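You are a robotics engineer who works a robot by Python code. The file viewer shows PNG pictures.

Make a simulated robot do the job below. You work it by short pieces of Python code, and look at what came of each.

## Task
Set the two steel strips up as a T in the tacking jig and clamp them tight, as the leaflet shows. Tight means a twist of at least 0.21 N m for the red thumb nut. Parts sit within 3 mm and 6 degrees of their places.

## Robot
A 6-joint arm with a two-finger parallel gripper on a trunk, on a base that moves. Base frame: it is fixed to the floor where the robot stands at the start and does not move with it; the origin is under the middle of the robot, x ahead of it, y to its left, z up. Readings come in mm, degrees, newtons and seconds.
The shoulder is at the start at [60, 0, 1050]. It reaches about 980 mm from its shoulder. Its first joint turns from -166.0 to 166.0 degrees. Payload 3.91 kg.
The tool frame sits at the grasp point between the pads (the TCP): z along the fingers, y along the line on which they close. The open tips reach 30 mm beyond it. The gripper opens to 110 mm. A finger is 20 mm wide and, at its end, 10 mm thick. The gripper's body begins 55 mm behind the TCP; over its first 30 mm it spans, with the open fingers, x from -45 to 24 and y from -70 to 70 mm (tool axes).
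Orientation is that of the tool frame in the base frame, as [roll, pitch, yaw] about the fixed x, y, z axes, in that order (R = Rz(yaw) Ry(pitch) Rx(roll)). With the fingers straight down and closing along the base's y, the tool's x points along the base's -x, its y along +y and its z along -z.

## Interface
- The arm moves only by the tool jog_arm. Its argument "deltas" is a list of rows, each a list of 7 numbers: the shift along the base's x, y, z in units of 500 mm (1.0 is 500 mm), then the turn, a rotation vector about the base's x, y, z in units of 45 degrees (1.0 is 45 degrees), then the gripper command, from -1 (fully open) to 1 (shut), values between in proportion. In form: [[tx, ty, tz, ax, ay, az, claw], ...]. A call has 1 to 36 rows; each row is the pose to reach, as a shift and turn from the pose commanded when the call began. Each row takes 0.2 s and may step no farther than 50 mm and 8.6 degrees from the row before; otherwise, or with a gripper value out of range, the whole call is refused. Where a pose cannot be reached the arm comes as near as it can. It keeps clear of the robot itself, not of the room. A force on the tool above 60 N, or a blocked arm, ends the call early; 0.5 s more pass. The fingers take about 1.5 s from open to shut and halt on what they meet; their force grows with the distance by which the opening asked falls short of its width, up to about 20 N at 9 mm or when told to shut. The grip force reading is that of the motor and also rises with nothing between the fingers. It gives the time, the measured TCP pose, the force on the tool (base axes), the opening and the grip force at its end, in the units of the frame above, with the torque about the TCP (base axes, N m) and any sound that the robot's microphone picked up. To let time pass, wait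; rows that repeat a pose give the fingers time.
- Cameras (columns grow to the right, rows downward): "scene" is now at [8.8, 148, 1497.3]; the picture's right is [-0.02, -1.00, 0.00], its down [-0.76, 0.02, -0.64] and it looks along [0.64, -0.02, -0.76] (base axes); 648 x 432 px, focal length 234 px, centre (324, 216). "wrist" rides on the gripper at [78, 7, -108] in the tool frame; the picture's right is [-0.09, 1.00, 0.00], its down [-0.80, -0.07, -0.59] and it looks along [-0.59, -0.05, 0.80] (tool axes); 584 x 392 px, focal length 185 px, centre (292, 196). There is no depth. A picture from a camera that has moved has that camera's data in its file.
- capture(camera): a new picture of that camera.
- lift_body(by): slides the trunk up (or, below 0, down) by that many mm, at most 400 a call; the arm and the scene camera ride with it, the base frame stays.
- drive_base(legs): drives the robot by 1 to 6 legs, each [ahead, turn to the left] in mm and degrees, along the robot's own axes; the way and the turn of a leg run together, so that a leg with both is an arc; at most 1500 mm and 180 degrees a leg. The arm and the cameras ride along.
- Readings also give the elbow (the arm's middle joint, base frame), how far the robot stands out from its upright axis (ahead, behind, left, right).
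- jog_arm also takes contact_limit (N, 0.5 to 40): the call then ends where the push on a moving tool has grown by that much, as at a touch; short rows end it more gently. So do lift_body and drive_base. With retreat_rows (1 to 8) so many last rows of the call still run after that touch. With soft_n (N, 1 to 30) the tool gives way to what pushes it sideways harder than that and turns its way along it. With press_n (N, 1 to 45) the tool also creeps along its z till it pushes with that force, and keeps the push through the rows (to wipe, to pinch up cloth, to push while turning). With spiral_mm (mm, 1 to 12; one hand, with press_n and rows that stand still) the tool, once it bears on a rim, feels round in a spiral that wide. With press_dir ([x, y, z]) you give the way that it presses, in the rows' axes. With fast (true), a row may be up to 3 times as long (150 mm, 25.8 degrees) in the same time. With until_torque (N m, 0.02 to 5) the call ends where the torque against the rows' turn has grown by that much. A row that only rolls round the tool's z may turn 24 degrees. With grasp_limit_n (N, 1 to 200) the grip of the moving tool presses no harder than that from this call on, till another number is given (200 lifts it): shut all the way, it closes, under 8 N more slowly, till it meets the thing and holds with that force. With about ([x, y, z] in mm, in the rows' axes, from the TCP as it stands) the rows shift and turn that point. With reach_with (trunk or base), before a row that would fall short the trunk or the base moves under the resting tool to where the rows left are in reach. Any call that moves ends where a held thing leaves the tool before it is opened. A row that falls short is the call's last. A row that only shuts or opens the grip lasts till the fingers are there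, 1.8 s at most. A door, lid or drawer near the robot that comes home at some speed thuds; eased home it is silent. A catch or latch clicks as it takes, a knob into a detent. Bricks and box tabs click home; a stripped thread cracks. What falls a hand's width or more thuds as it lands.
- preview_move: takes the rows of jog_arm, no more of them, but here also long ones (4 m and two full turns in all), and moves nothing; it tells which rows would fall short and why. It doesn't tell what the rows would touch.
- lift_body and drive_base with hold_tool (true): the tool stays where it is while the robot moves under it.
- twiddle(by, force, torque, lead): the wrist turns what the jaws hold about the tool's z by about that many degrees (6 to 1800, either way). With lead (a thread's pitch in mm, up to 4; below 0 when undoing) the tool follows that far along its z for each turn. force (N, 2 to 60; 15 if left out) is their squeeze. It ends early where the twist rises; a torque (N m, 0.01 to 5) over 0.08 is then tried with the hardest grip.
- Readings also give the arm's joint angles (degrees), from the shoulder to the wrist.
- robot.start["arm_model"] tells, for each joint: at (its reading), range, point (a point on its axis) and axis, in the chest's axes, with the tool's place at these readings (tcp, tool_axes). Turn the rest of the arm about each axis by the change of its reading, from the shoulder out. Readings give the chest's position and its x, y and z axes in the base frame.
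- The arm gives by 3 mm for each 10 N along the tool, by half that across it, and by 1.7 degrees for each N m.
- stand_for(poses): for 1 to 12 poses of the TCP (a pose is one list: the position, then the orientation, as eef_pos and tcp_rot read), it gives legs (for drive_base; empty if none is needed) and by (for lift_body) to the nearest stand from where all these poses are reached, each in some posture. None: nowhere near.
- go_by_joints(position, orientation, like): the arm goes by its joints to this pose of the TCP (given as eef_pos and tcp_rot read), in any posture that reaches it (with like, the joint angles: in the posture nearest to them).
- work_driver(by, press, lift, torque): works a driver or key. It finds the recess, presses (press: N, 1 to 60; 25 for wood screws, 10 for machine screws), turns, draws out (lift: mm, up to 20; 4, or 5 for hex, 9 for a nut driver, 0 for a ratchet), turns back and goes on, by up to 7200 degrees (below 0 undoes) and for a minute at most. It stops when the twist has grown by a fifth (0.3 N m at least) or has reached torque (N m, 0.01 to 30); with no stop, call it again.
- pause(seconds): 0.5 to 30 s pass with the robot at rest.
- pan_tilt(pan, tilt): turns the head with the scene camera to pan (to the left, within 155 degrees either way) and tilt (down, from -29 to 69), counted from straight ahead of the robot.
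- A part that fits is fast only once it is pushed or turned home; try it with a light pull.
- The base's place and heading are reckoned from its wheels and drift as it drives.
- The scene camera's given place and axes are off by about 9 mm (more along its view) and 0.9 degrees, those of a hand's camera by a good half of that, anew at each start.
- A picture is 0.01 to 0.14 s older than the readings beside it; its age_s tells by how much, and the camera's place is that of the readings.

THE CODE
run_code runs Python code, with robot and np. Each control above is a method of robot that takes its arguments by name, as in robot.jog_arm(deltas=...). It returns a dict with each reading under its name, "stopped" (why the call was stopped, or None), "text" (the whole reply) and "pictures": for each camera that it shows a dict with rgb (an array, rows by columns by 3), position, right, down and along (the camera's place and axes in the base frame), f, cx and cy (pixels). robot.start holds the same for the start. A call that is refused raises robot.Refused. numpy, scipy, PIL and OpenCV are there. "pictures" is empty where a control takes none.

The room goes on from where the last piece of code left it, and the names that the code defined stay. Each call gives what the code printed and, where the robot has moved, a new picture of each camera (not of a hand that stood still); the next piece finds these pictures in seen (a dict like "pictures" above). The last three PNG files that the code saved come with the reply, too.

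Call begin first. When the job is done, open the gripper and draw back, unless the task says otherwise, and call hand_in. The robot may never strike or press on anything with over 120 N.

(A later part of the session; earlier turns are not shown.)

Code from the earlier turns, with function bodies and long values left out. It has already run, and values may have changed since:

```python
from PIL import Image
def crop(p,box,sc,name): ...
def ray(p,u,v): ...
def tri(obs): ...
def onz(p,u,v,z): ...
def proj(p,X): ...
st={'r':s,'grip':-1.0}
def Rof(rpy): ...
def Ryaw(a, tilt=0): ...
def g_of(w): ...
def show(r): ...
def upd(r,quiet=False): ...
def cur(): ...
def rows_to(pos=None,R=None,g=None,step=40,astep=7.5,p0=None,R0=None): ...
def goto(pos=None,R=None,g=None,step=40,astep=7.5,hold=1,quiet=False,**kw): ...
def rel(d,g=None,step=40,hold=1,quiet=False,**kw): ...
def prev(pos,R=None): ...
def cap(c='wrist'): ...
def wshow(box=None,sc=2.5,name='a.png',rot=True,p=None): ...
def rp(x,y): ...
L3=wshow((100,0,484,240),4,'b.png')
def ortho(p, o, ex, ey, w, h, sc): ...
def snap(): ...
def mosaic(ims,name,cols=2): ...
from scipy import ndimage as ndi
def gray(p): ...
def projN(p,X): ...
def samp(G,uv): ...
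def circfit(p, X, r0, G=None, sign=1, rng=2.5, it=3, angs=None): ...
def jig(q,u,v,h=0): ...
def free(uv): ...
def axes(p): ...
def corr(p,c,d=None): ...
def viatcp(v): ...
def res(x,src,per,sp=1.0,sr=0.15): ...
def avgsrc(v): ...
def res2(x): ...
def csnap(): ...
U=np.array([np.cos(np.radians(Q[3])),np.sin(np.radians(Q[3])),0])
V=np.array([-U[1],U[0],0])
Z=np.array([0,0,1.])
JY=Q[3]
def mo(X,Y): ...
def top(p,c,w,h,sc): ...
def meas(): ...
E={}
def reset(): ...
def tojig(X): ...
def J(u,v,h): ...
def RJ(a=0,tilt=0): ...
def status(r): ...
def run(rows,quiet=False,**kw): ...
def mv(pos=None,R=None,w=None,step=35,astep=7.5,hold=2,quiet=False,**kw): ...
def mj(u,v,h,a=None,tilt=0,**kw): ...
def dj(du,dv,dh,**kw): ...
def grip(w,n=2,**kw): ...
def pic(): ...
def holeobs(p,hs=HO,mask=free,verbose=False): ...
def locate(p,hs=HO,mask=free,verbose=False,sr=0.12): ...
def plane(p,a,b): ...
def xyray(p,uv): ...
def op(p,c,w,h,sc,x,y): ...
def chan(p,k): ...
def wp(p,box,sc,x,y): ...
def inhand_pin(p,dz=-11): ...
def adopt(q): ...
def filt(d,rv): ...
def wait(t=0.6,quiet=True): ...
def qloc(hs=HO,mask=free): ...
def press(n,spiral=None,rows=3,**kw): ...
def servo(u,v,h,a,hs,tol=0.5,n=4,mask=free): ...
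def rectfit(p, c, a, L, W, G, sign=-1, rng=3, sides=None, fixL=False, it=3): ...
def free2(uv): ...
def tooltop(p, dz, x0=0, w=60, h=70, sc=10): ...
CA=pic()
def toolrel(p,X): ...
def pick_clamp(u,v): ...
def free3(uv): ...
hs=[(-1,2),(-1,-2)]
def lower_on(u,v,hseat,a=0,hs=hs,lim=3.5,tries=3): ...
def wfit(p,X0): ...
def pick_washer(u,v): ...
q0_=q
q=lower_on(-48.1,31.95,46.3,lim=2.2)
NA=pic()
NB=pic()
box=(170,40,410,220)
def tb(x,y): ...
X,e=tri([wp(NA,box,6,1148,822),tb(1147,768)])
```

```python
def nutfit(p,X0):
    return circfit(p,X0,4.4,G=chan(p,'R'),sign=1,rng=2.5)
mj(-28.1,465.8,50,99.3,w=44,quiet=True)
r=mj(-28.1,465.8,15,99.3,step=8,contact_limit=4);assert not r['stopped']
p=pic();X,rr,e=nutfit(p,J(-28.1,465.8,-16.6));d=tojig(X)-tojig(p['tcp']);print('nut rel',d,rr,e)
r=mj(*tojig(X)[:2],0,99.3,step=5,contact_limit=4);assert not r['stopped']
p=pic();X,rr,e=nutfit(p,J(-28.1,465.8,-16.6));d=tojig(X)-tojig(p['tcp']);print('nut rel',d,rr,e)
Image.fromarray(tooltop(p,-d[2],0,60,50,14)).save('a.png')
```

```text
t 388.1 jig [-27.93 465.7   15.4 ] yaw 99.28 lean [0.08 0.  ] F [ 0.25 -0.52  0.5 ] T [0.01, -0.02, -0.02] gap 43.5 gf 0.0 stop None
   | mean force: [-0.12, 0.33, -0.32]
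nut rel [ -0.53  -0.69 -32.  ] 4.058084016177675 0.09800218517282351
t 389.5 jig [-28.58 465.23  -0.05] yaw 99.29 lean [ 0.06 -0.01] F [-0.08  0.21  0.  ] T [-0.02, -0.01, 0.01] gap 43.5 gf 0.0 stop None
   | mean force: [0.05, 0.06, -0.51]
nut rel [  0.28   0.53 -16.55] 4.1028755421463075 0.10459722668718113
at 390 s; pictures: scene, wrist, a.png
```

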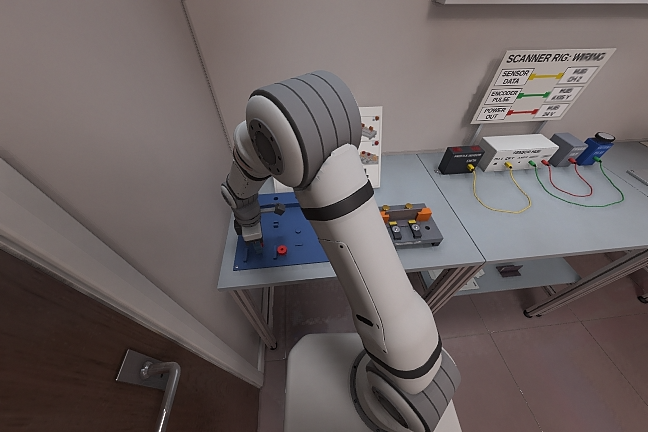

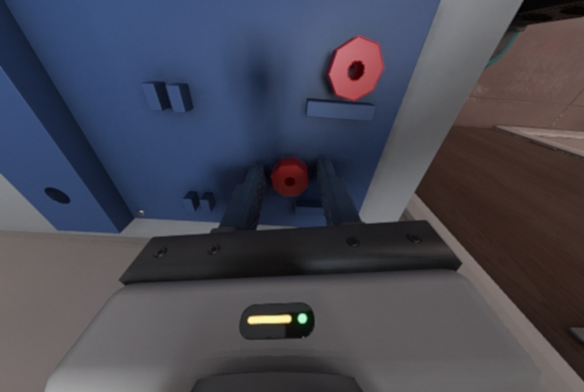

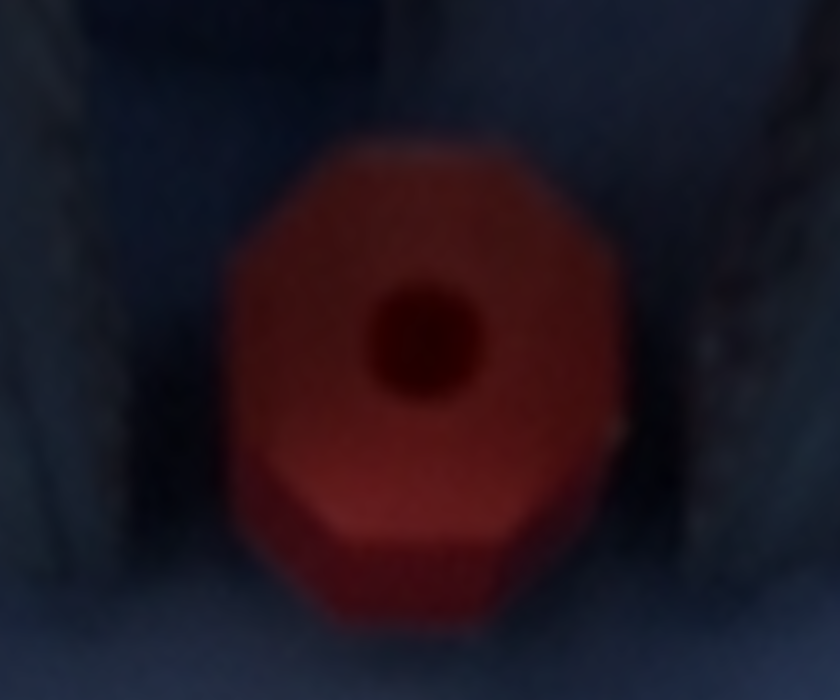

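```python
def centre_nut(u,v,n=4):
    for i in range(n):
        p=pic();X,rr,e=nutfit(p,J(u,v,-16.6));d=tojig(X)-tojig(p['tcp']);t=toolrel(p,X);print('nut in tool',t,rr,e)
        assert e<0.3 and np.abs(d[:2]).max()<4
        if abs(t[0])<0.35 and abs(t[1])<0.9: break
        dj(d[0],d[1],0,quiet=True)
centre_nut(-28.1,465.8)
grip(0,3)
dzn=tojig(E['p'])[2]+16.6
dj(0,0,15,step=4);dj(0,0,30,step=10)
p=pic();X,rr,e=nutfit(p,p['tcp']-dzn*Z);tn=toolrel(p,X);print('nut in tool',tn,rr,e)
mj(-28,465,125,90,quiet=True)
mj(-48,-32,125,0,step=25,quiet=True)
mj(-48,-32,80,0,step=12)
q=locate(pic(),hs,free2);adopt(q)
X,rr,e=nutfit(q,q['tcp']-dzn*Z);tn=toolrel(q,X);print('nut in tool',tn,rr,e)
Image.fromarray(tooltop(q,dzn,0,60,50,14)).save('a.png')
```

```text
nut in tool [-0.48 -0.35 16.55] 4.1028755421463075 0.10459722668718113
nut in tool [ 0.49  0.03 16.49] 4.118453788190545 0.09739325673074026
nut in tool [ 0.41  0.01 16.46] 4.100309004279259 0.07016640464031372
nut in tool [-0.27  0.01 16.45] 4.12703580805056 0.07671228376340027
t 392.8 jig [-28.22 465.21  -0.18] yaw 99.27 lean [ 0.17 -0.03] F [-0.13 -0.29  0.  ] T [0.0, -0.03, -0.01] gap 27.2 gf 20.1 stop None
   | mean force: [-0.04, -0.07, 0.19]
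t 394.1 jig [-28.28 465.14  14.75] yaw 99.26 lean [ 0.18 -0.04] F [-0.36  0.43  0.1 ] T [0.0, -0.01, -0.04] gap 27.2 gf 19.8 stop None
   | mean force: [-0.25, -0.37, -0.3]
t 395.2 jig [-28.13 465.29  44.85] yaw 99.25 lean [ 0.21 -0.05] F [ 0.43  0.36 -0.6 ] T [0.02, -0.06, 0.02] gap 27.2 gf 19.3 stop None
   | mean force: [-0.02, -0.29, 0.13]
nut in tool [-0.34  0.18 16.42] 4.2481712074581885 0.10420128140891348
t 402.3 jig [-48.25 -31.96  79.83] yaw -0.04 lean [-0.01  0.  ] F [-0.45 -0.56  0.2 ] T [-0.01, -0.01, 0.0] gap 27.2 gf 20.0 stop None
   | mean force: [-0.2, -0.66, -0.13]
locate n 2 shift [ 0.28  0.17 -0.26  0.03 -0.01 -0.05] rms 0.015 tcp jig [-47.95 -31.84  79.58]
nut in tool [-0.16  0.25 16.42] 4.099599408559274 0.12185047453150401
at 402 s; pictures: scene, wrist, a.png
```

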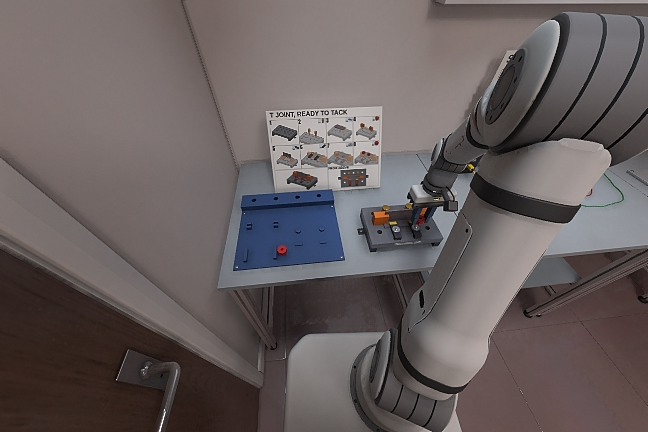

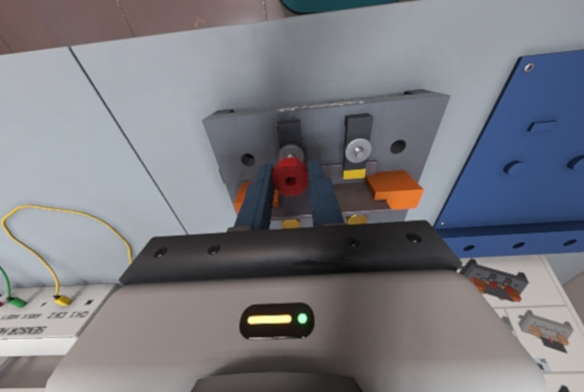

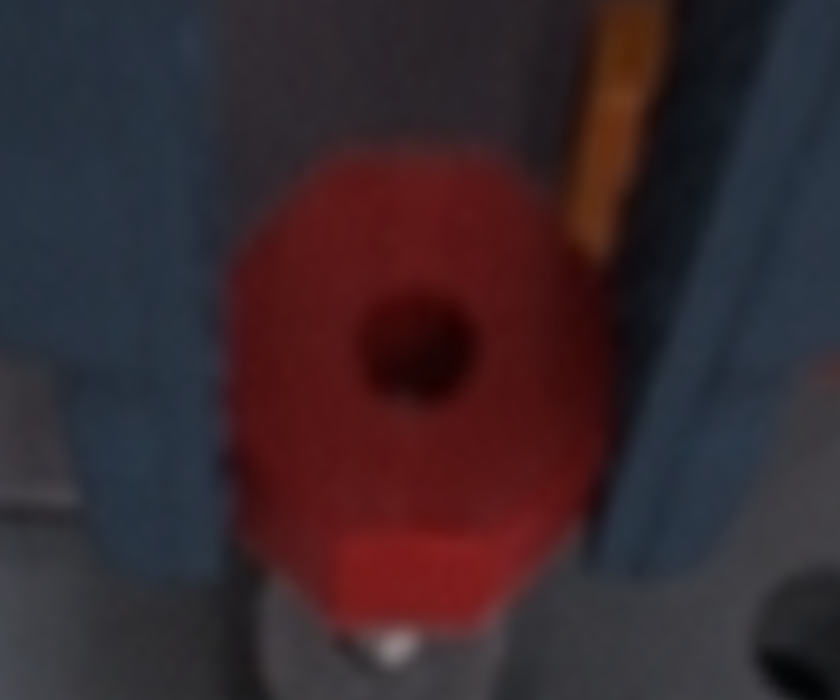

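```python
q=servo(-48.2,-32.2,68.5,0,hs,tol=0.4,mask=free2,n=6)
r=mj(-48.2,-32.2,58,0,step=0.8,contact_limit=2.5,hold=0)
q=locate(pic(),hs,free2);adopt(q)
X,rr,e=nutfit(q,q['tcp']-dzn*Z);tn=toolrel(q,X);print('nut in tool',tn,rr,e)
print(r['joint angles']);print(r['text'][-200:])
```

```text
servo err [-0.33  0.62  0.46]
  servo err [ 0.34  0.05 -0.05]
t 405.9 jig [-48.16 -31.95  63.17] yaw -0.15 lean [-0.03  0.02] F [-0.39  0.13  0.9 ] T [-0.02, 0.03, 0.02] gap 27.2 gf 20.4 stop stopped in row 8: the force on the tool changed by as much as was asked; the commanded pose now lies on the row's line, as far along as the tool got
   | stopped in row 8: the force on the tool changed by as much as was asked; the commanded pose now lies on the row's line, as far along as the tool got
locate n 2 shift [-0.27 -0.37  0.27 -0.02  0.    0.01] rms 0.007 tcp jig [-48.47 -32.32  63.43]
nut in tool [-0.08  0.23 16.42] 4.022168935940135 0.15265938506877416
[22.3, 17.3, 0.0, 120.3, 0.0, 42.5, -27.2]
], [0.0001, 0.0, 1.0]]
head pan, tilt: [-1.4, 49.9]
stopped in row 8: the force on the tool changed by as much as was asked; the commanded pose now lies on the row's line, as far along as the tool got
at 406 s; pictures: scene, wrist
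```

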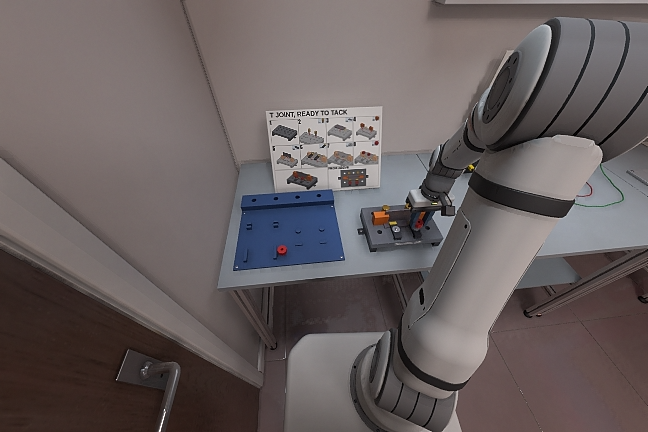

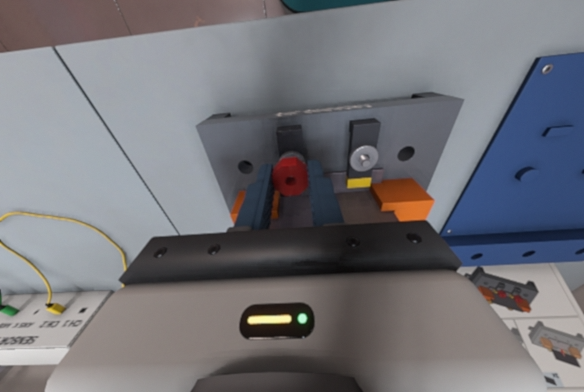

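```python
def roll(deg,stepdeg=12,dz=0,**kw):
    # deg>0: clockwise seen from above (about the tool's z)
    n=int(np.ceil(abs(deg)/stepdeg))
    rows=[[0,0,dz*(i+1)/n/500,0,0,-deg*(i+1)/n/45,st['grip']] for i in range(n)]
    rows+=[rows[-1]]
    r=run(rows,**kw);print('   j7',r['joint angles'][-1]);return r
r=roll(-130,stepdeg=8)
r=roll(160,stepdeg=8,press_n=4,until_torque=0.15)
r=roll(155,stepdeg=8,press_n=4,until_torque=0.15)
```

```text
t 409.7 jig [-48.02 -32.34  63.47] yaw 130.11 lean [-0.03 -0.  ] F [-0.71 -0.04  1.6 ] T [-0.03, -0.02, -0.06] gap 27.9 gf 19.9 stop None
   j7 -158.0
t 414.2 jig [-49.15 -32.48  63.84] yaw -29.55 lean [0.24 0.1 ] F [-0.65  2.87  5.4 ] T [0.02, 0.17, 0.03] gap 27.9 gf 19.8 stop None
   j7 1.9
t 418.7 jig [-47.78 -32.49  62.65] yaw 175.58 lean [0.02 0.08] F [-0.17  0.32  3.  ] T [-0.05, 0.01, 0.05] gap 27.9 gf 20.2 stop None
   j7 156.9
at 419 s; pictures: scene, wrist
```

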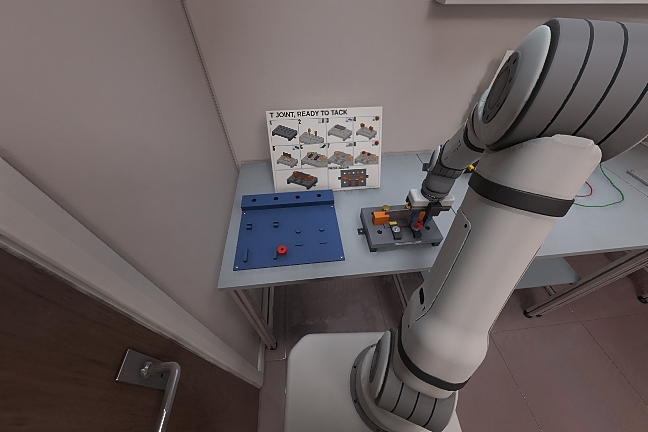

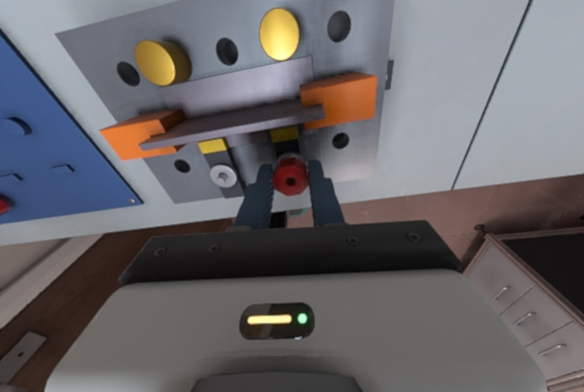

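```python
hsA=[(1,0),(1,2),(1,-2),(-1,2),(-1,-2)]
q=locate(pic(),hsA,free2);adopt(q)
r=dj(0,0,3,step=0.5,contact_limit=6,hold=3)
q=locate(pic(),hsA,free2);adopt(q)
r=wait(0.6,False)
```

```text
locate n 5 shift [ 0.28  0.48 -0.01  0.12 -0.04  0.03] rms 0.031 tcp jig [-47.37 -31.86  62.61]
t 420.7 jig [-47.82 -32.53  62.64] yaw 175.57 lean [0.03 0.08] F [ 3.43  2.51 -1.4 ] T [-0.02, 0.0, 0.01] gap 27.9 gf 19.9 stop None
   | mean force: [2.77, 2.91, -1.72]
locate n 5 shift [ 0.25  0.44 -0.01  0.13 -0.06  0.  ] rms 0.033 tcp jig [-47.4  -31.9   62.57]
t 421.3 jig [-47.45 -31.97  62.58] yaw 175.57 lean [0.09 0.19] F [ 2.65  2.68 -1.8 ] T [0.0, -0.07, -0.03] gap 27.9 gf 20.2 stop None
   | mean force: [2.39, 2.97, -1.92]
at 421 s; pictures: scene, wrist
```

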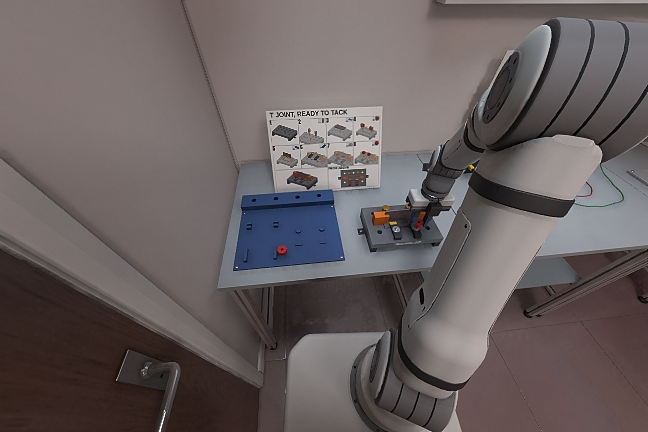

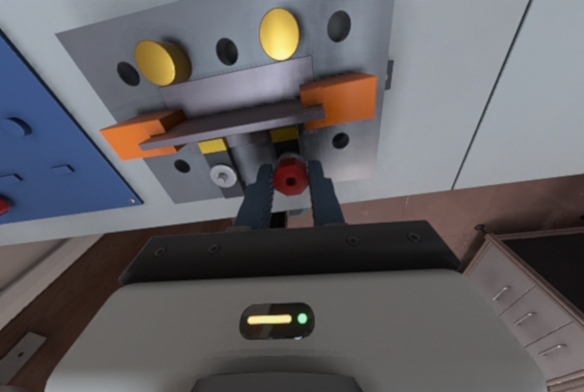

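```python
run([[0,0,1.5/500*(i+1)/3,0,0,0,1] for i in range(3)]+[[0,0,1.5/500,0,0,0,1]]*3)
q=locate(pic(),hsA,free2);adopt(q)
w=(0.35*U+0.4*V-2.0*Z)/500
run([[*w,0,0,0,1]]*4)
q=locate(pic(),hsA,free2);adopt(q)
```

```text
t 422.6 jig [-47.49 -32.03  63.92] yaw 175.58 lean [0.09 0.18] F [ 3.69  1.98 -7.4 ] T [-0.04, -0.05, 0.0] gap 27.8 gf 19.8 stop None
   | mean force: [2.43, 2.39, -7.15]
locate n 5 shift [ 0.04  0.13 -1.34  0.04 -0.01  0.05] rms 0.03 tcp jig [-47.42 -31.89  62.57]
t 423.5 jig [-47.18 -31.53  60.79] yaw 175.58 lean [0.09 0.2 ] F [-0.17  0.32 -2.4 ] T [-0.05, 0.0, 0.01] gap 27.8 gf 20.2 stop None
   | mean force: [-0.16, 0.44, -1.94]
locate n 5 shift [-0.21 -0.96  1.69  0.01  0.03 -0.41] rms 0.029 tcp jig [-47.4  -31.91  62.52]
at 424 s; pictures: scene, wrist
```

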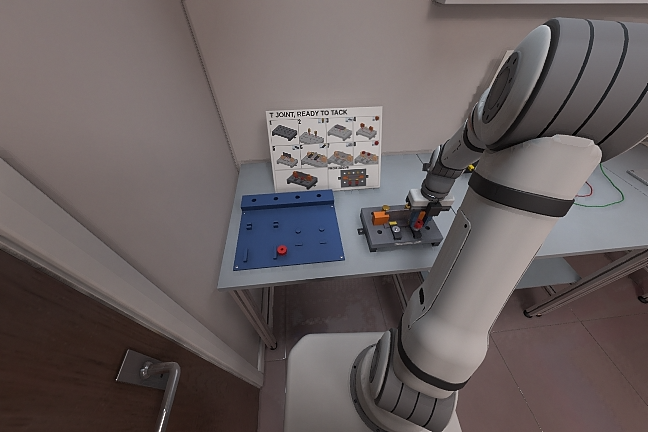

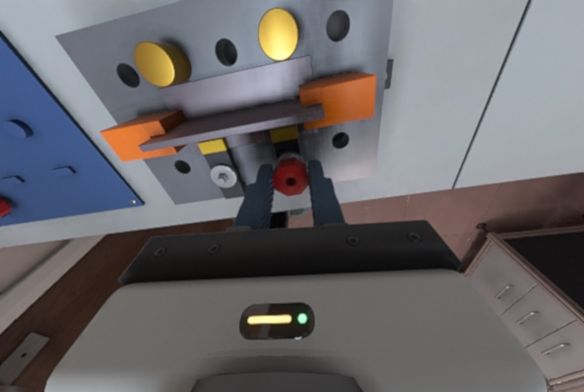

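```python
run([[0,0,-0.5/500,0,0,0,1]]*2,quiet=True)
grip(40,2)
r=roll(-180,stepdeg=15)
q=locate(pic(),hs,free2);adopt(q)
q=servo(-48,-32,62.3,-4.5,hs,tol=0.5,mask=free2,n=3)
def nuth(q,v0):
    # height of the nut's top, from its hole on the stud's axis
    X,rr,e=nutfit(q,J(-48,v0,tojig(q['tcp'])[2]-16.4));o,d=ray(q,*proj(q,X));a=J(-48,v0,0)
    t=((a-o)[:2]@d[:2])/(d[:2]@d[:2]);P=tojig(o+t*d);print('nut top',P,round(rr,2),round(e,2));return P[2]
nuth(q,-32)
r=robot.twiddle(by=720,lead=1.25,force=15,torque=0.28);st['r']=r;reset();status(r);print(r['joint angles'])
```

```text
t 425.0 jig [-47.47 -31.97  62.25] yaw 175.17 lean [0.05 0.18] F [-0.19  0.12  0.2 ] T [0.02, -0.03, -0.02] gap 39.7 gf 0.1 stop None
   | mean force: [0.04, 0.23, -0.78]
t 427.9 jig [-47.33 -31.96  62.79] yaw -4.81 lean [ 0.04 -0.07] F [-0.03 -0.3   0.3 ] T [-0.02, 0.0, 0.0] gap 39.7 gf 0.0 stop None
   j7 -22.7
locate n 1 shift [ 0.41  0.28  0.35  0.02 -0.02 -0.  ] rms 0.005 tcp jig [-46.86 -31.69  63.17]
  servo err [-0.9   0.21 -0.21]
  servo err [0.16 0.29 0.24]
nut top [-47.99 -31.94  45.58] 4.02 0.15
t 475.6 jig [-47.91 -32.34  59.6 ] yaw -5.04 lean [ 0.65 -0.1 ] F [ 0.02  0.2  -0.2 ] T [0.01, 0.0, 0.02] gap 44.2 gf 0.1 stop None
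   | mean force: [-0.11, -0.02, -0.47]
   | fingers rolled: 720.0
   | strokes: 6
[22.4, 17.4, 0.0, 121.0, 0.3, 41.0, -22.7]
at 476 s; pictures: scene, wrist
```

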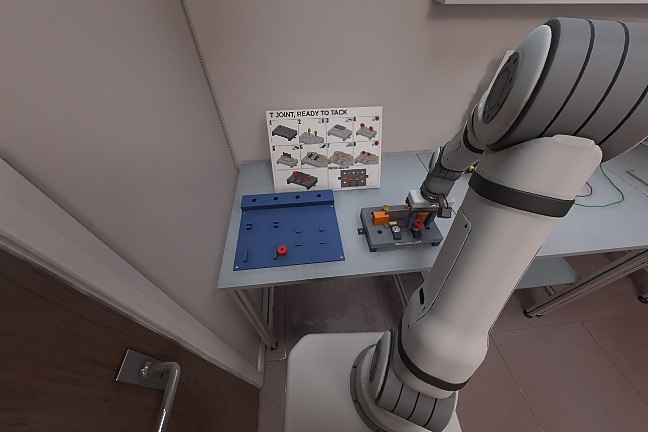

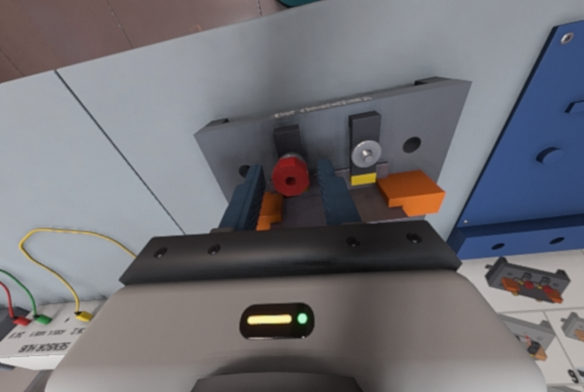

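```python
q=locate(pic(),hs,free2);adopt(q)
nuth(q,-32)
wshow((180,80,440,240),6,'a.png',p=q);
```

```text
locate n 1 shift [-0.32 -0.07 -0.19 -0.01  0.02  0.01] rms 0.003 tcp jig [-48.27 -32.38  59.39]
nut top [-48.04 -32.22  42.98] 4.0 0.13
at 476 s; pictures: a.png
```

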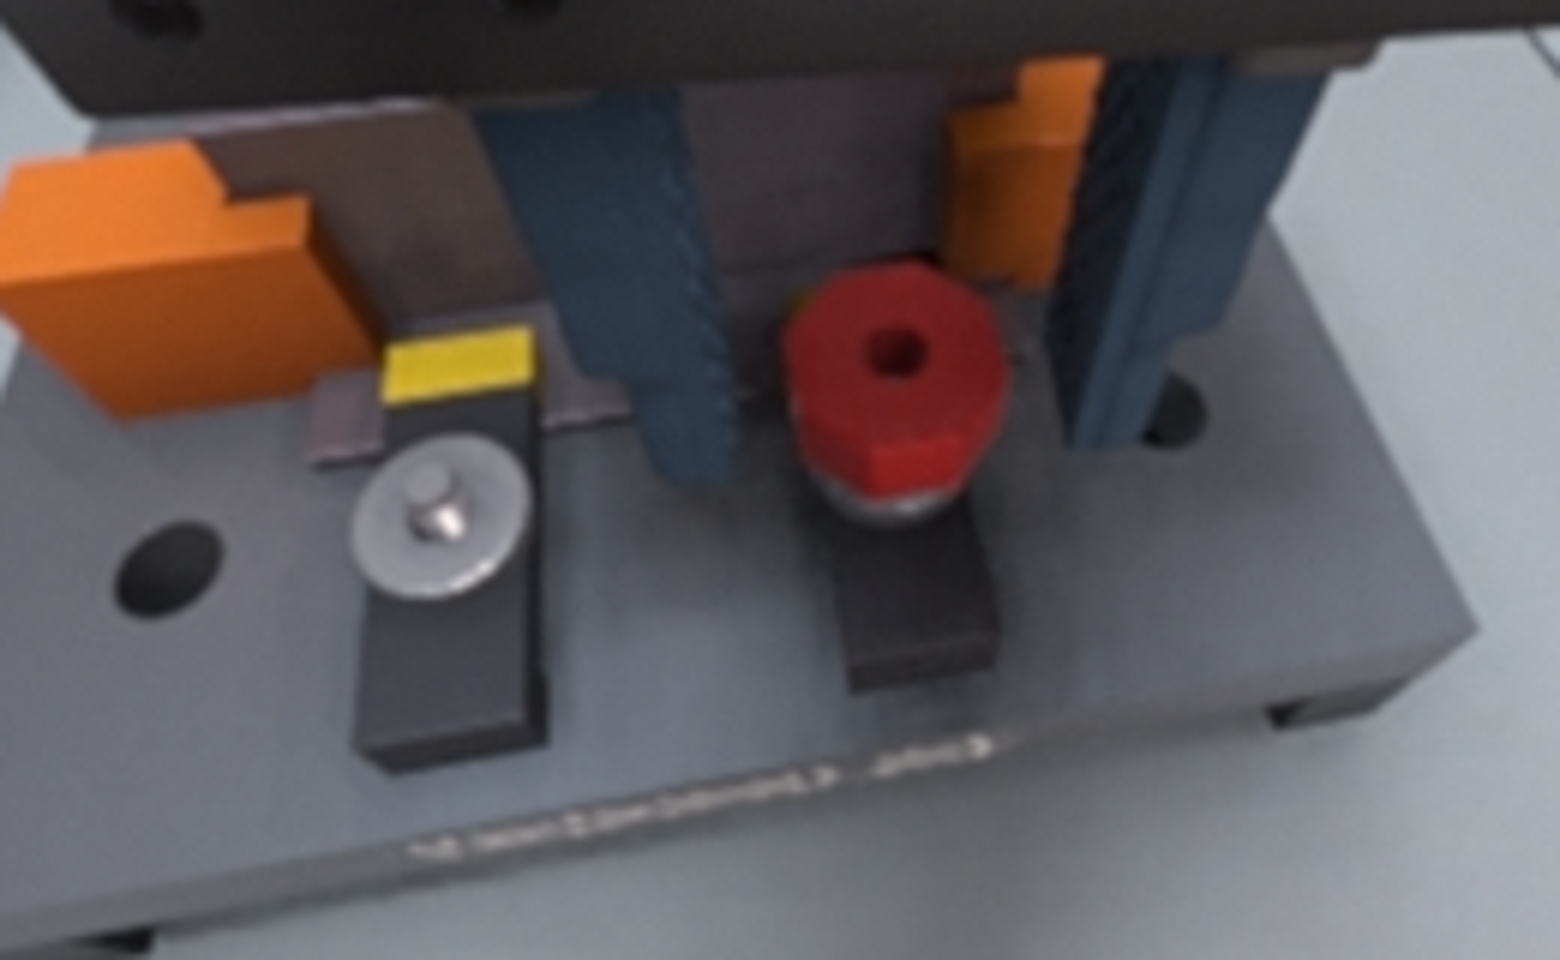

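```python
q=servo(-48,-32,59.5,0,hs,tol=0.5,mask=free2,n=3)
r=robot.twiddle(by=900,lead=1.25,force=15,torque=0.30);st['r']=r;reset();status(r);print(r['joint angles'])
q=locate(pic(),hs,free2);adopt(q)
nuth(q,-32)
wshow((180,80,440,240),6,'a.png',p=q);
```

```text
servo err [ 0.32 -0.32  0.35]
t 510.7 jig [-48.06 -31.64  57.15] yaw -40.69 lean [ 0.52 -0.42] F [ 0.79 -0.17 -0.1 ] T [0.02, 0.02, -0.04] gap 42.2 gf 0.1 stop it turns too hard, or the strokes slip, at about 0.27 N m
   | mean force: [0.13, 0.14, 0.04]
   | fingers rolled: 389.0
   | strokes: 5
   | stopped: it turns too hard, or the strokes slip, at about 0.27 N m
[22.2, 17.6, 0.0, 121.0, -0.3, 40.7, 13.7]
locate n 1 shift [ 0.22 -0.54 -0.1  -0.02 -0.01 -0.01] rms 0.003 tcp jig [-47.89 -32.25  57.08]
nut top [-48.01 -32.01  41.32] 3.98 0.12
at 511 s; pictures: scene, wrist, a.png
```

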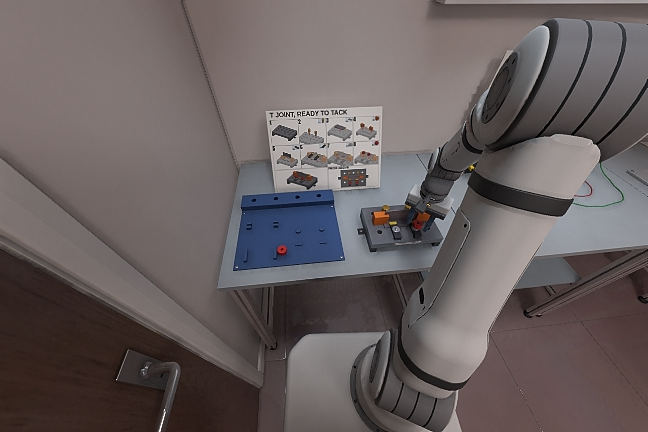

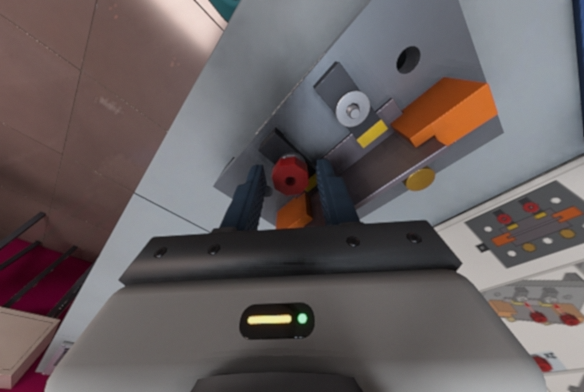

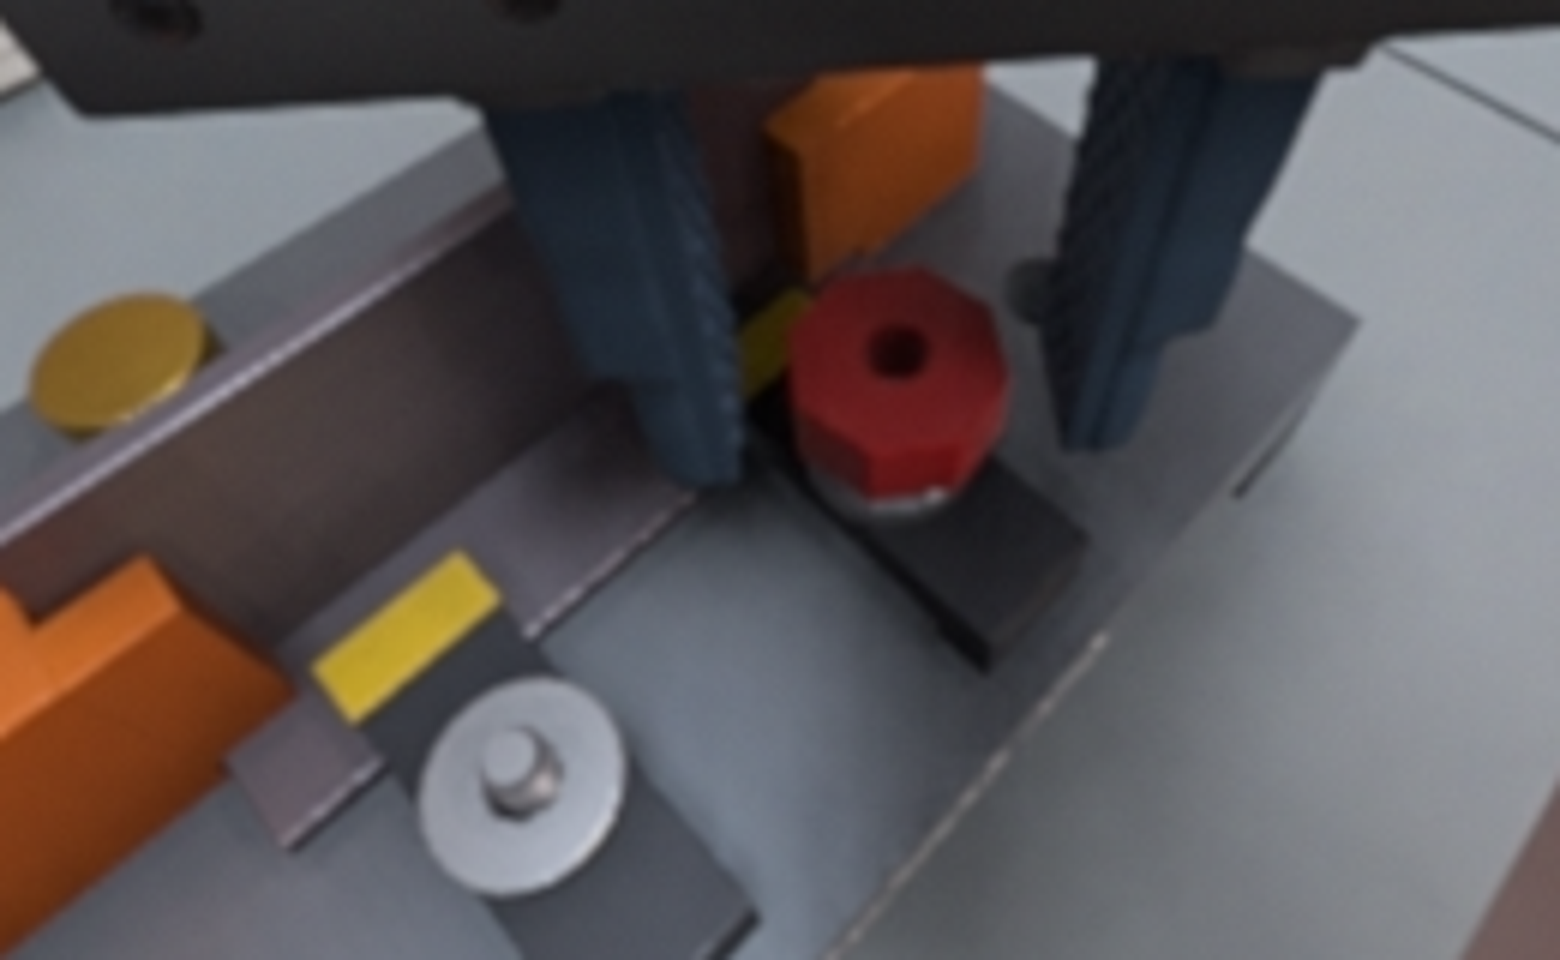

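```python
def octang(q,v0,h):
    # direction of a flat's normal (degrees from u, mod 45), from the far half of the outline
    G=chan(q,'r');c=J(-48,v0,h)
    away=c-q['position'];a0=np.degrees(np.arctan2(away@V,away@U))
    th=np.radians(a0+np.arange(-75,76,3.));rs=np.linspace(12,17.5,56)
    P=c+(np.cos(th)[:,None]*rs)[...,None]*U+(np.sin(th)[:,None]*rs)[...,None]*V
    I=-ndi.gaussian_filter1d(samp(G,projN(q,P)),3,axis=1,order=1,mode='nearest');r=rs[I.argmax(1)]
    best=None
    for a in np.arange(0,45,0.5):
        m=1/np.cos(np.radians((np.degrees(th)-a+22.5)%45-22.5))
        A=np.stack([m,np.cos(th),np.sin(th)],1);x=np.linalg.lstsq(A,r,rcond=None)[0];e=np.std(A@x-r)
        if best is None or e<best[0]: best=(e,a,x)
    print('octagon',best);return best[1]
a=octang(q,-32,41.3)
Image.fromarray(top(q,J(-48,-32,41.3),50,50,16)).save('a.png')
```

```text
octagon (np.float64(0.20790951474503264), np.float64(9.5), array([13.75, -0.23,  0.39]))
at 511 s; pictures: a.png
```

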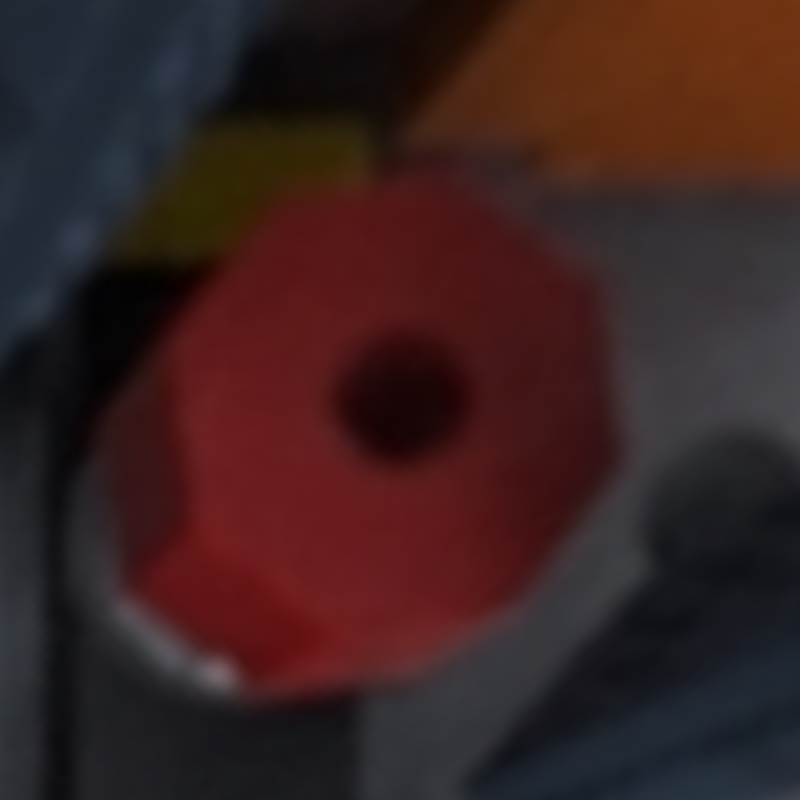

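```python
def tq(n=5):
    t=[]
    for i in range(n):
        r=robot.jog_arm(deltas=[[0,0,0,0,0,0,float(st['grip'])]]);st['r']=r;t.append(r['ft_torque'][2])
        if 'sound' in r['text'].lower(): print(r['text'])
    return np.mean(t),np.std(t)/np.sqrt(n)
def snug(v0,a,target=0.29,nmax=12):
    q=servo(-48,v0,57.3,a,hs,tol=0.5,mask=free2,n=3)
    t0=tq();print('open',t0)
    grip(0,3);print('shut',tq())
    for i in range(nmax):
        r=run([[0,0,0,0,0,-1/45,1],[0,0,0,0,0,-2/45,1],[0,0,0,0,0,-2/45,1]],quiet=True)
        t=tq();q=pic();yaw=(np.degrees(np.arctan2(*(-E['R'].as_matrix()[:2,0])[::-1]))-JY+180)%360-180
        print(2*(i+1),'yaw %.1f'%yaw,'Tz %.3f +- %.3f'%t,'gap',st['r']['finger_gap'],'gf',st['r']['finger_force'],[k for k in st['r'] if 'sound' in k or 'hear' in k])
        if t[0]-t0[0]>target: break
snug(-32,9.5,nmax=7)
```

```text
servo err [-0.06 -0.44  1.06]
open (np.float64(-0.012), np.float64(0.005215361924162118))
t 515.3 jig [-47.98 -32.46  58.33] yaw 9.68 lean [-0.02 -0.1 ] F [-0.8   1.18 -0.2 ] T [0.02, -0.02, -0.02] gap 27.2 gf 19.6 stop None
   | mean force: [0.0, 0.69, -0.06]
shut (np.float64(-0.022), np.float64(0.01245792920191795))
2 yaw 7.7 Tz 0.104 +- 0.008 gap 27.1 gf 19.5 []
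4 yaw 5.7 Tz 0.100 +- 0.017 gap 27.1 gf 19.3 []
6 yaw 3.8 Tz 0.114 +- 0.015 gap 27.1 gf 19.4 []
8 yaw 1.8 Tz 0.094 +- 0.012 gap 27.1 gf 20.1 []
10 yaw -0.2 Tz 0.110 +- 0.016 gap 27.1 gf 19.6 []
12 yaw -2.2 Tz 0.110 +- 0.006 gap 27.1 gf 20.3 []
14 yaw -4.2 Tz 0.128 +- 0.014 gap 27.1 gf 20.3 []
at 533 s; pictures: scene, wrist
```

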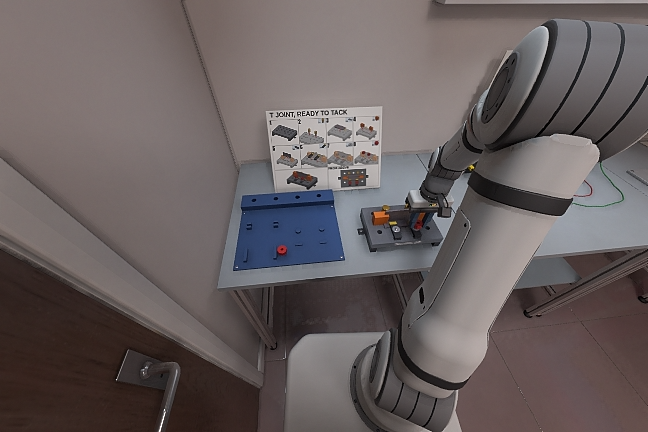

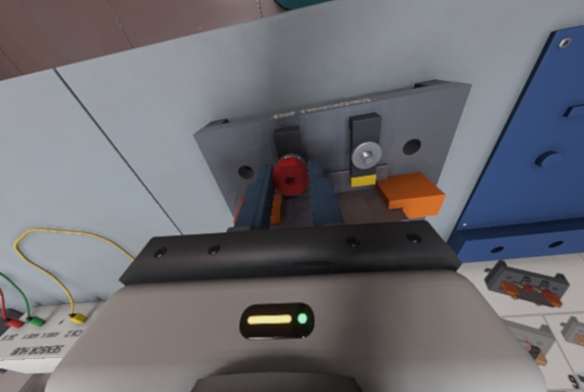

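```python
q=locate(pic(),hs,free2);adopt(q)
Image.fromarray(top(q,J(-48,-32,41.3),50,50,16)).save('a.png')
def steps(n,d=4,target=0.29):
    for i in range(n):
        r=run([[0,0,0,0,0,-d/2/45,1],[0,0,0,0,0,-d/45,1]],quiet=True);t1=r['ft_torque'][2]
        t=tq(4);yaw=(np.degrees(np.arctan2(*(-E['R'].as_matrix()[:2,0])[::-1]))-JY+180)%360-180
        print('yaw %.1f'%yaw,'first',t1,'Tz %.3f +- %.3f'%t,'gap',st['r']['finger_gap'],'F',st['r']['contact_force'])
        if t[0]>target: break
steps(8)
```

```text
locate n 2 shift [-0.34  0.18 -0.09 -0.02  0.01  0.08] rms 0.017 tcp jig [-48.06 -32.25  58.16]
yaw -8.1 first 0.29 Tz 0.118 +- 0.027 gap 27.1 F [-0.9, -0.3, 0.0]
yaw -12.0 first 0.26 Tz 0.130 +- 0.026 gap 27.1 F [-0.7, 0.3, 0.2]
yaw -15.9 first 0.34 Tz 0.147 +- 0.030 gap 27.1 F [-1.5, -0.4, -0.4]
yaw -19.8 first 0.35 Tz 0.147 +- 0.022 gap 27.1 F [-0.4, -0.2, -0.6]
yaw -24.0 first 0.13 Tz 0.118 +- 0.012 gap 27.1 F [-1.7, -0.3, -0.1]
yaw -27.9 first 0.37 Tz 0.165 +- 0.026 gap 27.1 F [-1.2, 0.0, -0.6]
yaw -31.8 first 0.36 Tz 0.193 +- 0.047 gap 27.1 F [-2.3, 0.3, -0.1]
yaw -35.7 first 0.36 Tz 0.160 +- 0.025 gap 27.1 F [2.5, 0.8, -0.6]
at 548 s; pictures: scene, wrist, a.png
```

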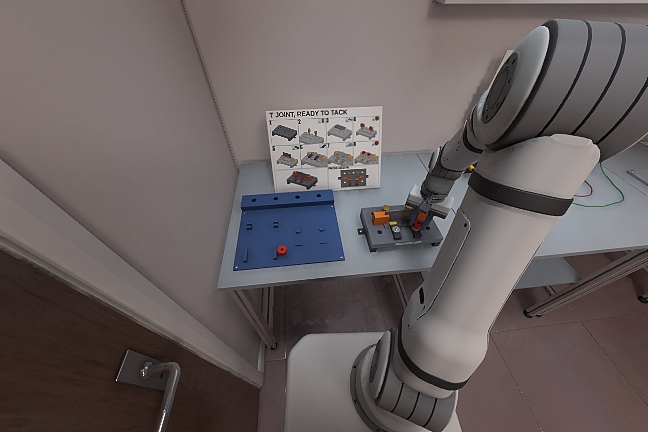

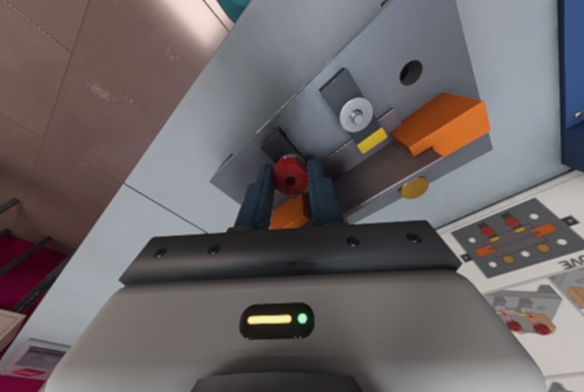

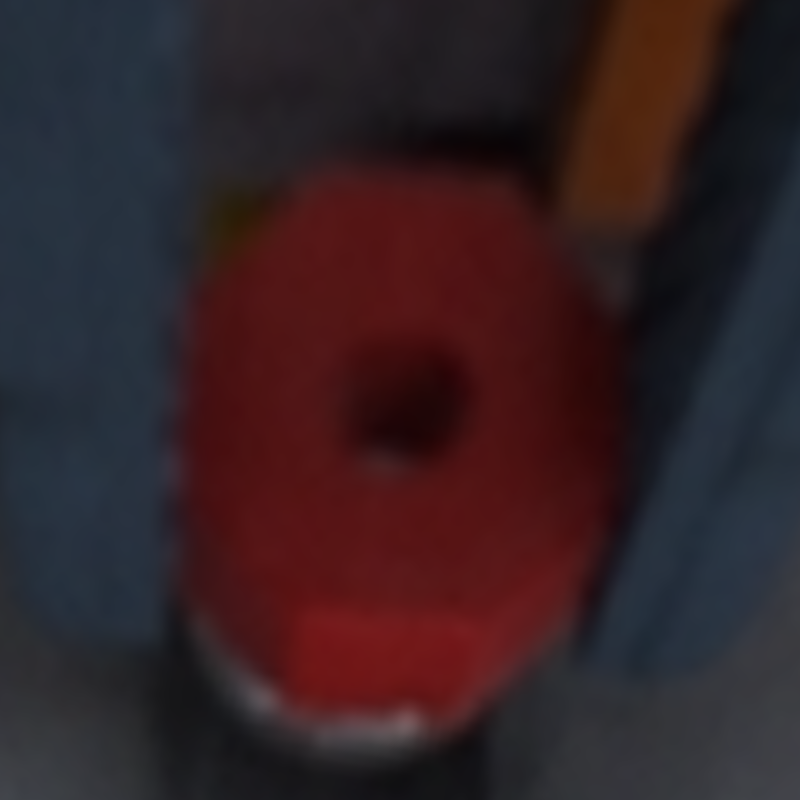

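```python
grip(42,2)
dj(0,0,65,step=13)
mj(-59.8,391.7,120,75.9,w=38,quiet=True)
mj(-59.8,391.7,30,75.9,quiet=True)
p=pic();X,rr,e=nutfit(p,J(-59.8,391.7,-16.6));print('nut',tojig(X),rr,e);assert e<0.3
r=mj(*tojig(X)[:2],3,75.9,step=5,contact_limit=4);assert not r['stopped']
centre_nut(-59.8,391.7)
p=pic();Image.fromarray(tooltop(p,tojig(E['p'])[2]+16.6,0,60,50,14)).save('a.png')
```

```text
t 549.6 jig [-47.86 -32.78  58.54] yaw -36.76 lean [-0.08  0.17] F [-0.04  0.71  1.1 ] T [0.0, 0.0, 0.02] gap 42.3 gf 0.1 stop None
   | mean force: [0.46, 0.02, -1.06]
t 551.2 jig [-47.83 -32.2  123.52] yaw -36.75 lean [-0.08  0.17] F [ 0.52  0.25 -0.2 ] T [-0.01, 0.0, 0.02] gap 42.3 gf 0.0 stop None
   | mean force: [-0.23, 0.44, 0.21]
nut [-59.5  392.62 -16.6 ] 4.1327131087026805 0.11205062120348419
t 557.8 jig [-59.31 392.52   3.21] yaw 75.94 lean [-0.01 -0.  ] F [ 1.39 -0.22 -0.1 ] T [-0.04, 0.03, -0.01] gap 38.2 gf 0.1 stop None
   | mean force: [-0.11, 0.09, -0.15]
nut in tool [ 1.79  1.01 19.81] 4.0124808545052755 0.14448926900880582
nut in tool [ 0.54  0.35 19.86] 4.099412878377532 0.12867716162310927
nut in tool [-0.59 -0.5  19.78] 4.123567152083377 0.1219957218373405
nut in tool [-0.59  0.46 19.93] 4.133519522956188 0.10479373172304349
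at 561 s; pictures: scene, wrist, a.png
```

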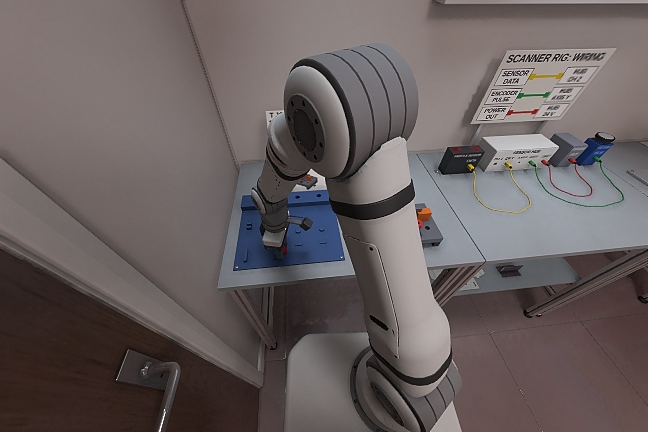

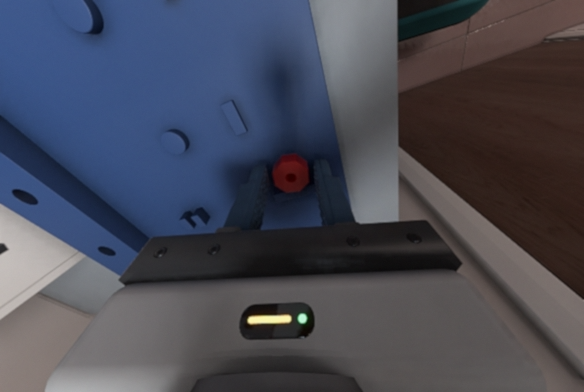

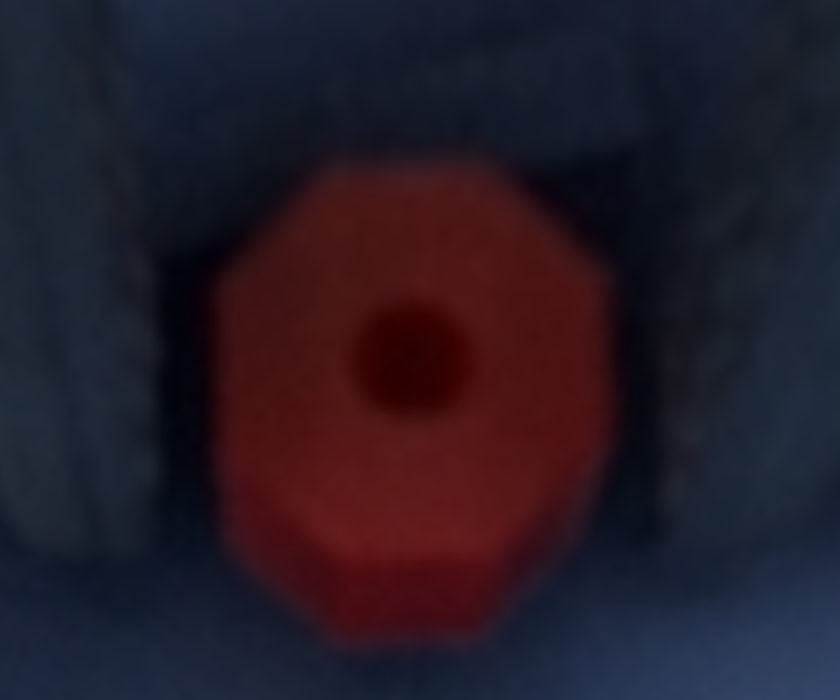

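```python
centre_nut(-59.8,391.7,3)
grip(0,3)
dzn=tojig(E['p'])[2]+16.6
dj(0,0,15,step=4);dj(0,0,30,step=10)
mj(-60,391,130,75.9,quiet=True)
mj(-48,32,130,0,step=25,quiet=True)
mj(-48,32,83,0,step=12)
q=locate(pic(),hs,free2);adopt(q)
X,rr,e=nutfit(q,q['tcp']-dzn*Z);tn=toolrel(q,X);print('nut in tool',tn,rr,e)
assert e<0.3 and np.abs(tn[:2]).max()<1.5
uu,vv=-48+tn[0],32-tn[1]
q=servo(uu,vv,52+dzn,0,hs,tol=0.4,mask=free2,n=6)
r=mj(uu,vv,42+dzn,0,step=0.8,contact_limit=2.5,hold=0)
q=locate(pic(),hs,free2);adopt(q);print('nut top',tojig(E['p'])[2]-dzn,r['joint angles'])
```

```text
nut in tool [ 0.78  0.57 20.13] 4.071470903345848 0.09432806157167142
nut in tool [-0.35 -1.11 20.16] 4.081097553306127 0.10707622898574636
nut in tool [-0.45  0.02 20.22] 4.134109867505248 0.15722784450719018
t 563.9 jig [-60.06 391.8    3.69] yaw 76.03 lean [-0.01 -0.01] F [-0.7   0.06  0.3 ] T [0.02, 0.01, 0.02] gap 27.2 gf 19.7 stop None
   | mean force: [-0.12, 0.14, 0.37]
t 565.2 jig [-60.07 391.96  18.6 ] yaw 76.04 lean [-0.01 -0.01] F [-0.51 -0.06 -0.2 ] T [-0.04, 0.0, -0.01] gap 27.2 gf 19.6 stop None
   | mean force: [0.02, -0.04, -0.72]
t 566.3 jig [-59.89 392.29  48.89] yaw 76.06 lean [-0.02 -0.02] F [ 0.5  -0.04 -0.6 ] T [0.0, 0.0, 0.02] gap 27.2 gf 19.8 stop None
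   | mean force: [-0.13, -0.14, 0.4]
t 572.2 jig [-48.29  32.36  83.04] yaw 0.01 lean [0.06 0.05] F [ 0.3  -0.03 -0.6 ] T [-0.01, 0.01, 0.02] gap 27.2 gf 20.1 stop None
   | mean force: [0.42, 0.15, -0.5]
locate n 2 shift [-0.98  0.46  0.37 -0.02  0.02  0.09] rms 0.025 tcp jig [-49.26  33.    83.38]
nut in tool [-0.42  0.24 20.29] 4.017653283467094 0.12585401501822902
  servo err [ 0.36 -1.81  0.26]
  servo err [ 0.59  0.57 -0.39]
  servo err [-0.68  0.81 -0.21]
  servo err [ 0.44 -0.08 -0.84]
  servo err [-0.27 -0.06 -0.28]
t 578.1 jig [-48.78  31.13  67.89] yaw -0.22 lean [ 0.13 -0.08] F [-0.67  0.36  0.7 ] T [0.01, 0.02, 0.0] gap 27.2 gf 20.0 stop stopped in row 9: the force on the tool changed by as much as was asked; the commanded pose now lies on the row's line, as far along as the tool got
   | stopped in row 9: the force on the tool changed by as much as was asked; the commanded pose now lies on the row's line, as far along as the tool got
locate n 2 shift [-0.11  0.44 -0.31  0.01  0.01  0.05] rms 0.01 tcp jig [-48.86  31.65  67.57]
nut top 47.27728877026086 [14.2, 13.9, 0.0, 124.6, 0.0, 41.3, -19.0]
at 578 s; pictures: scene, wrist
```

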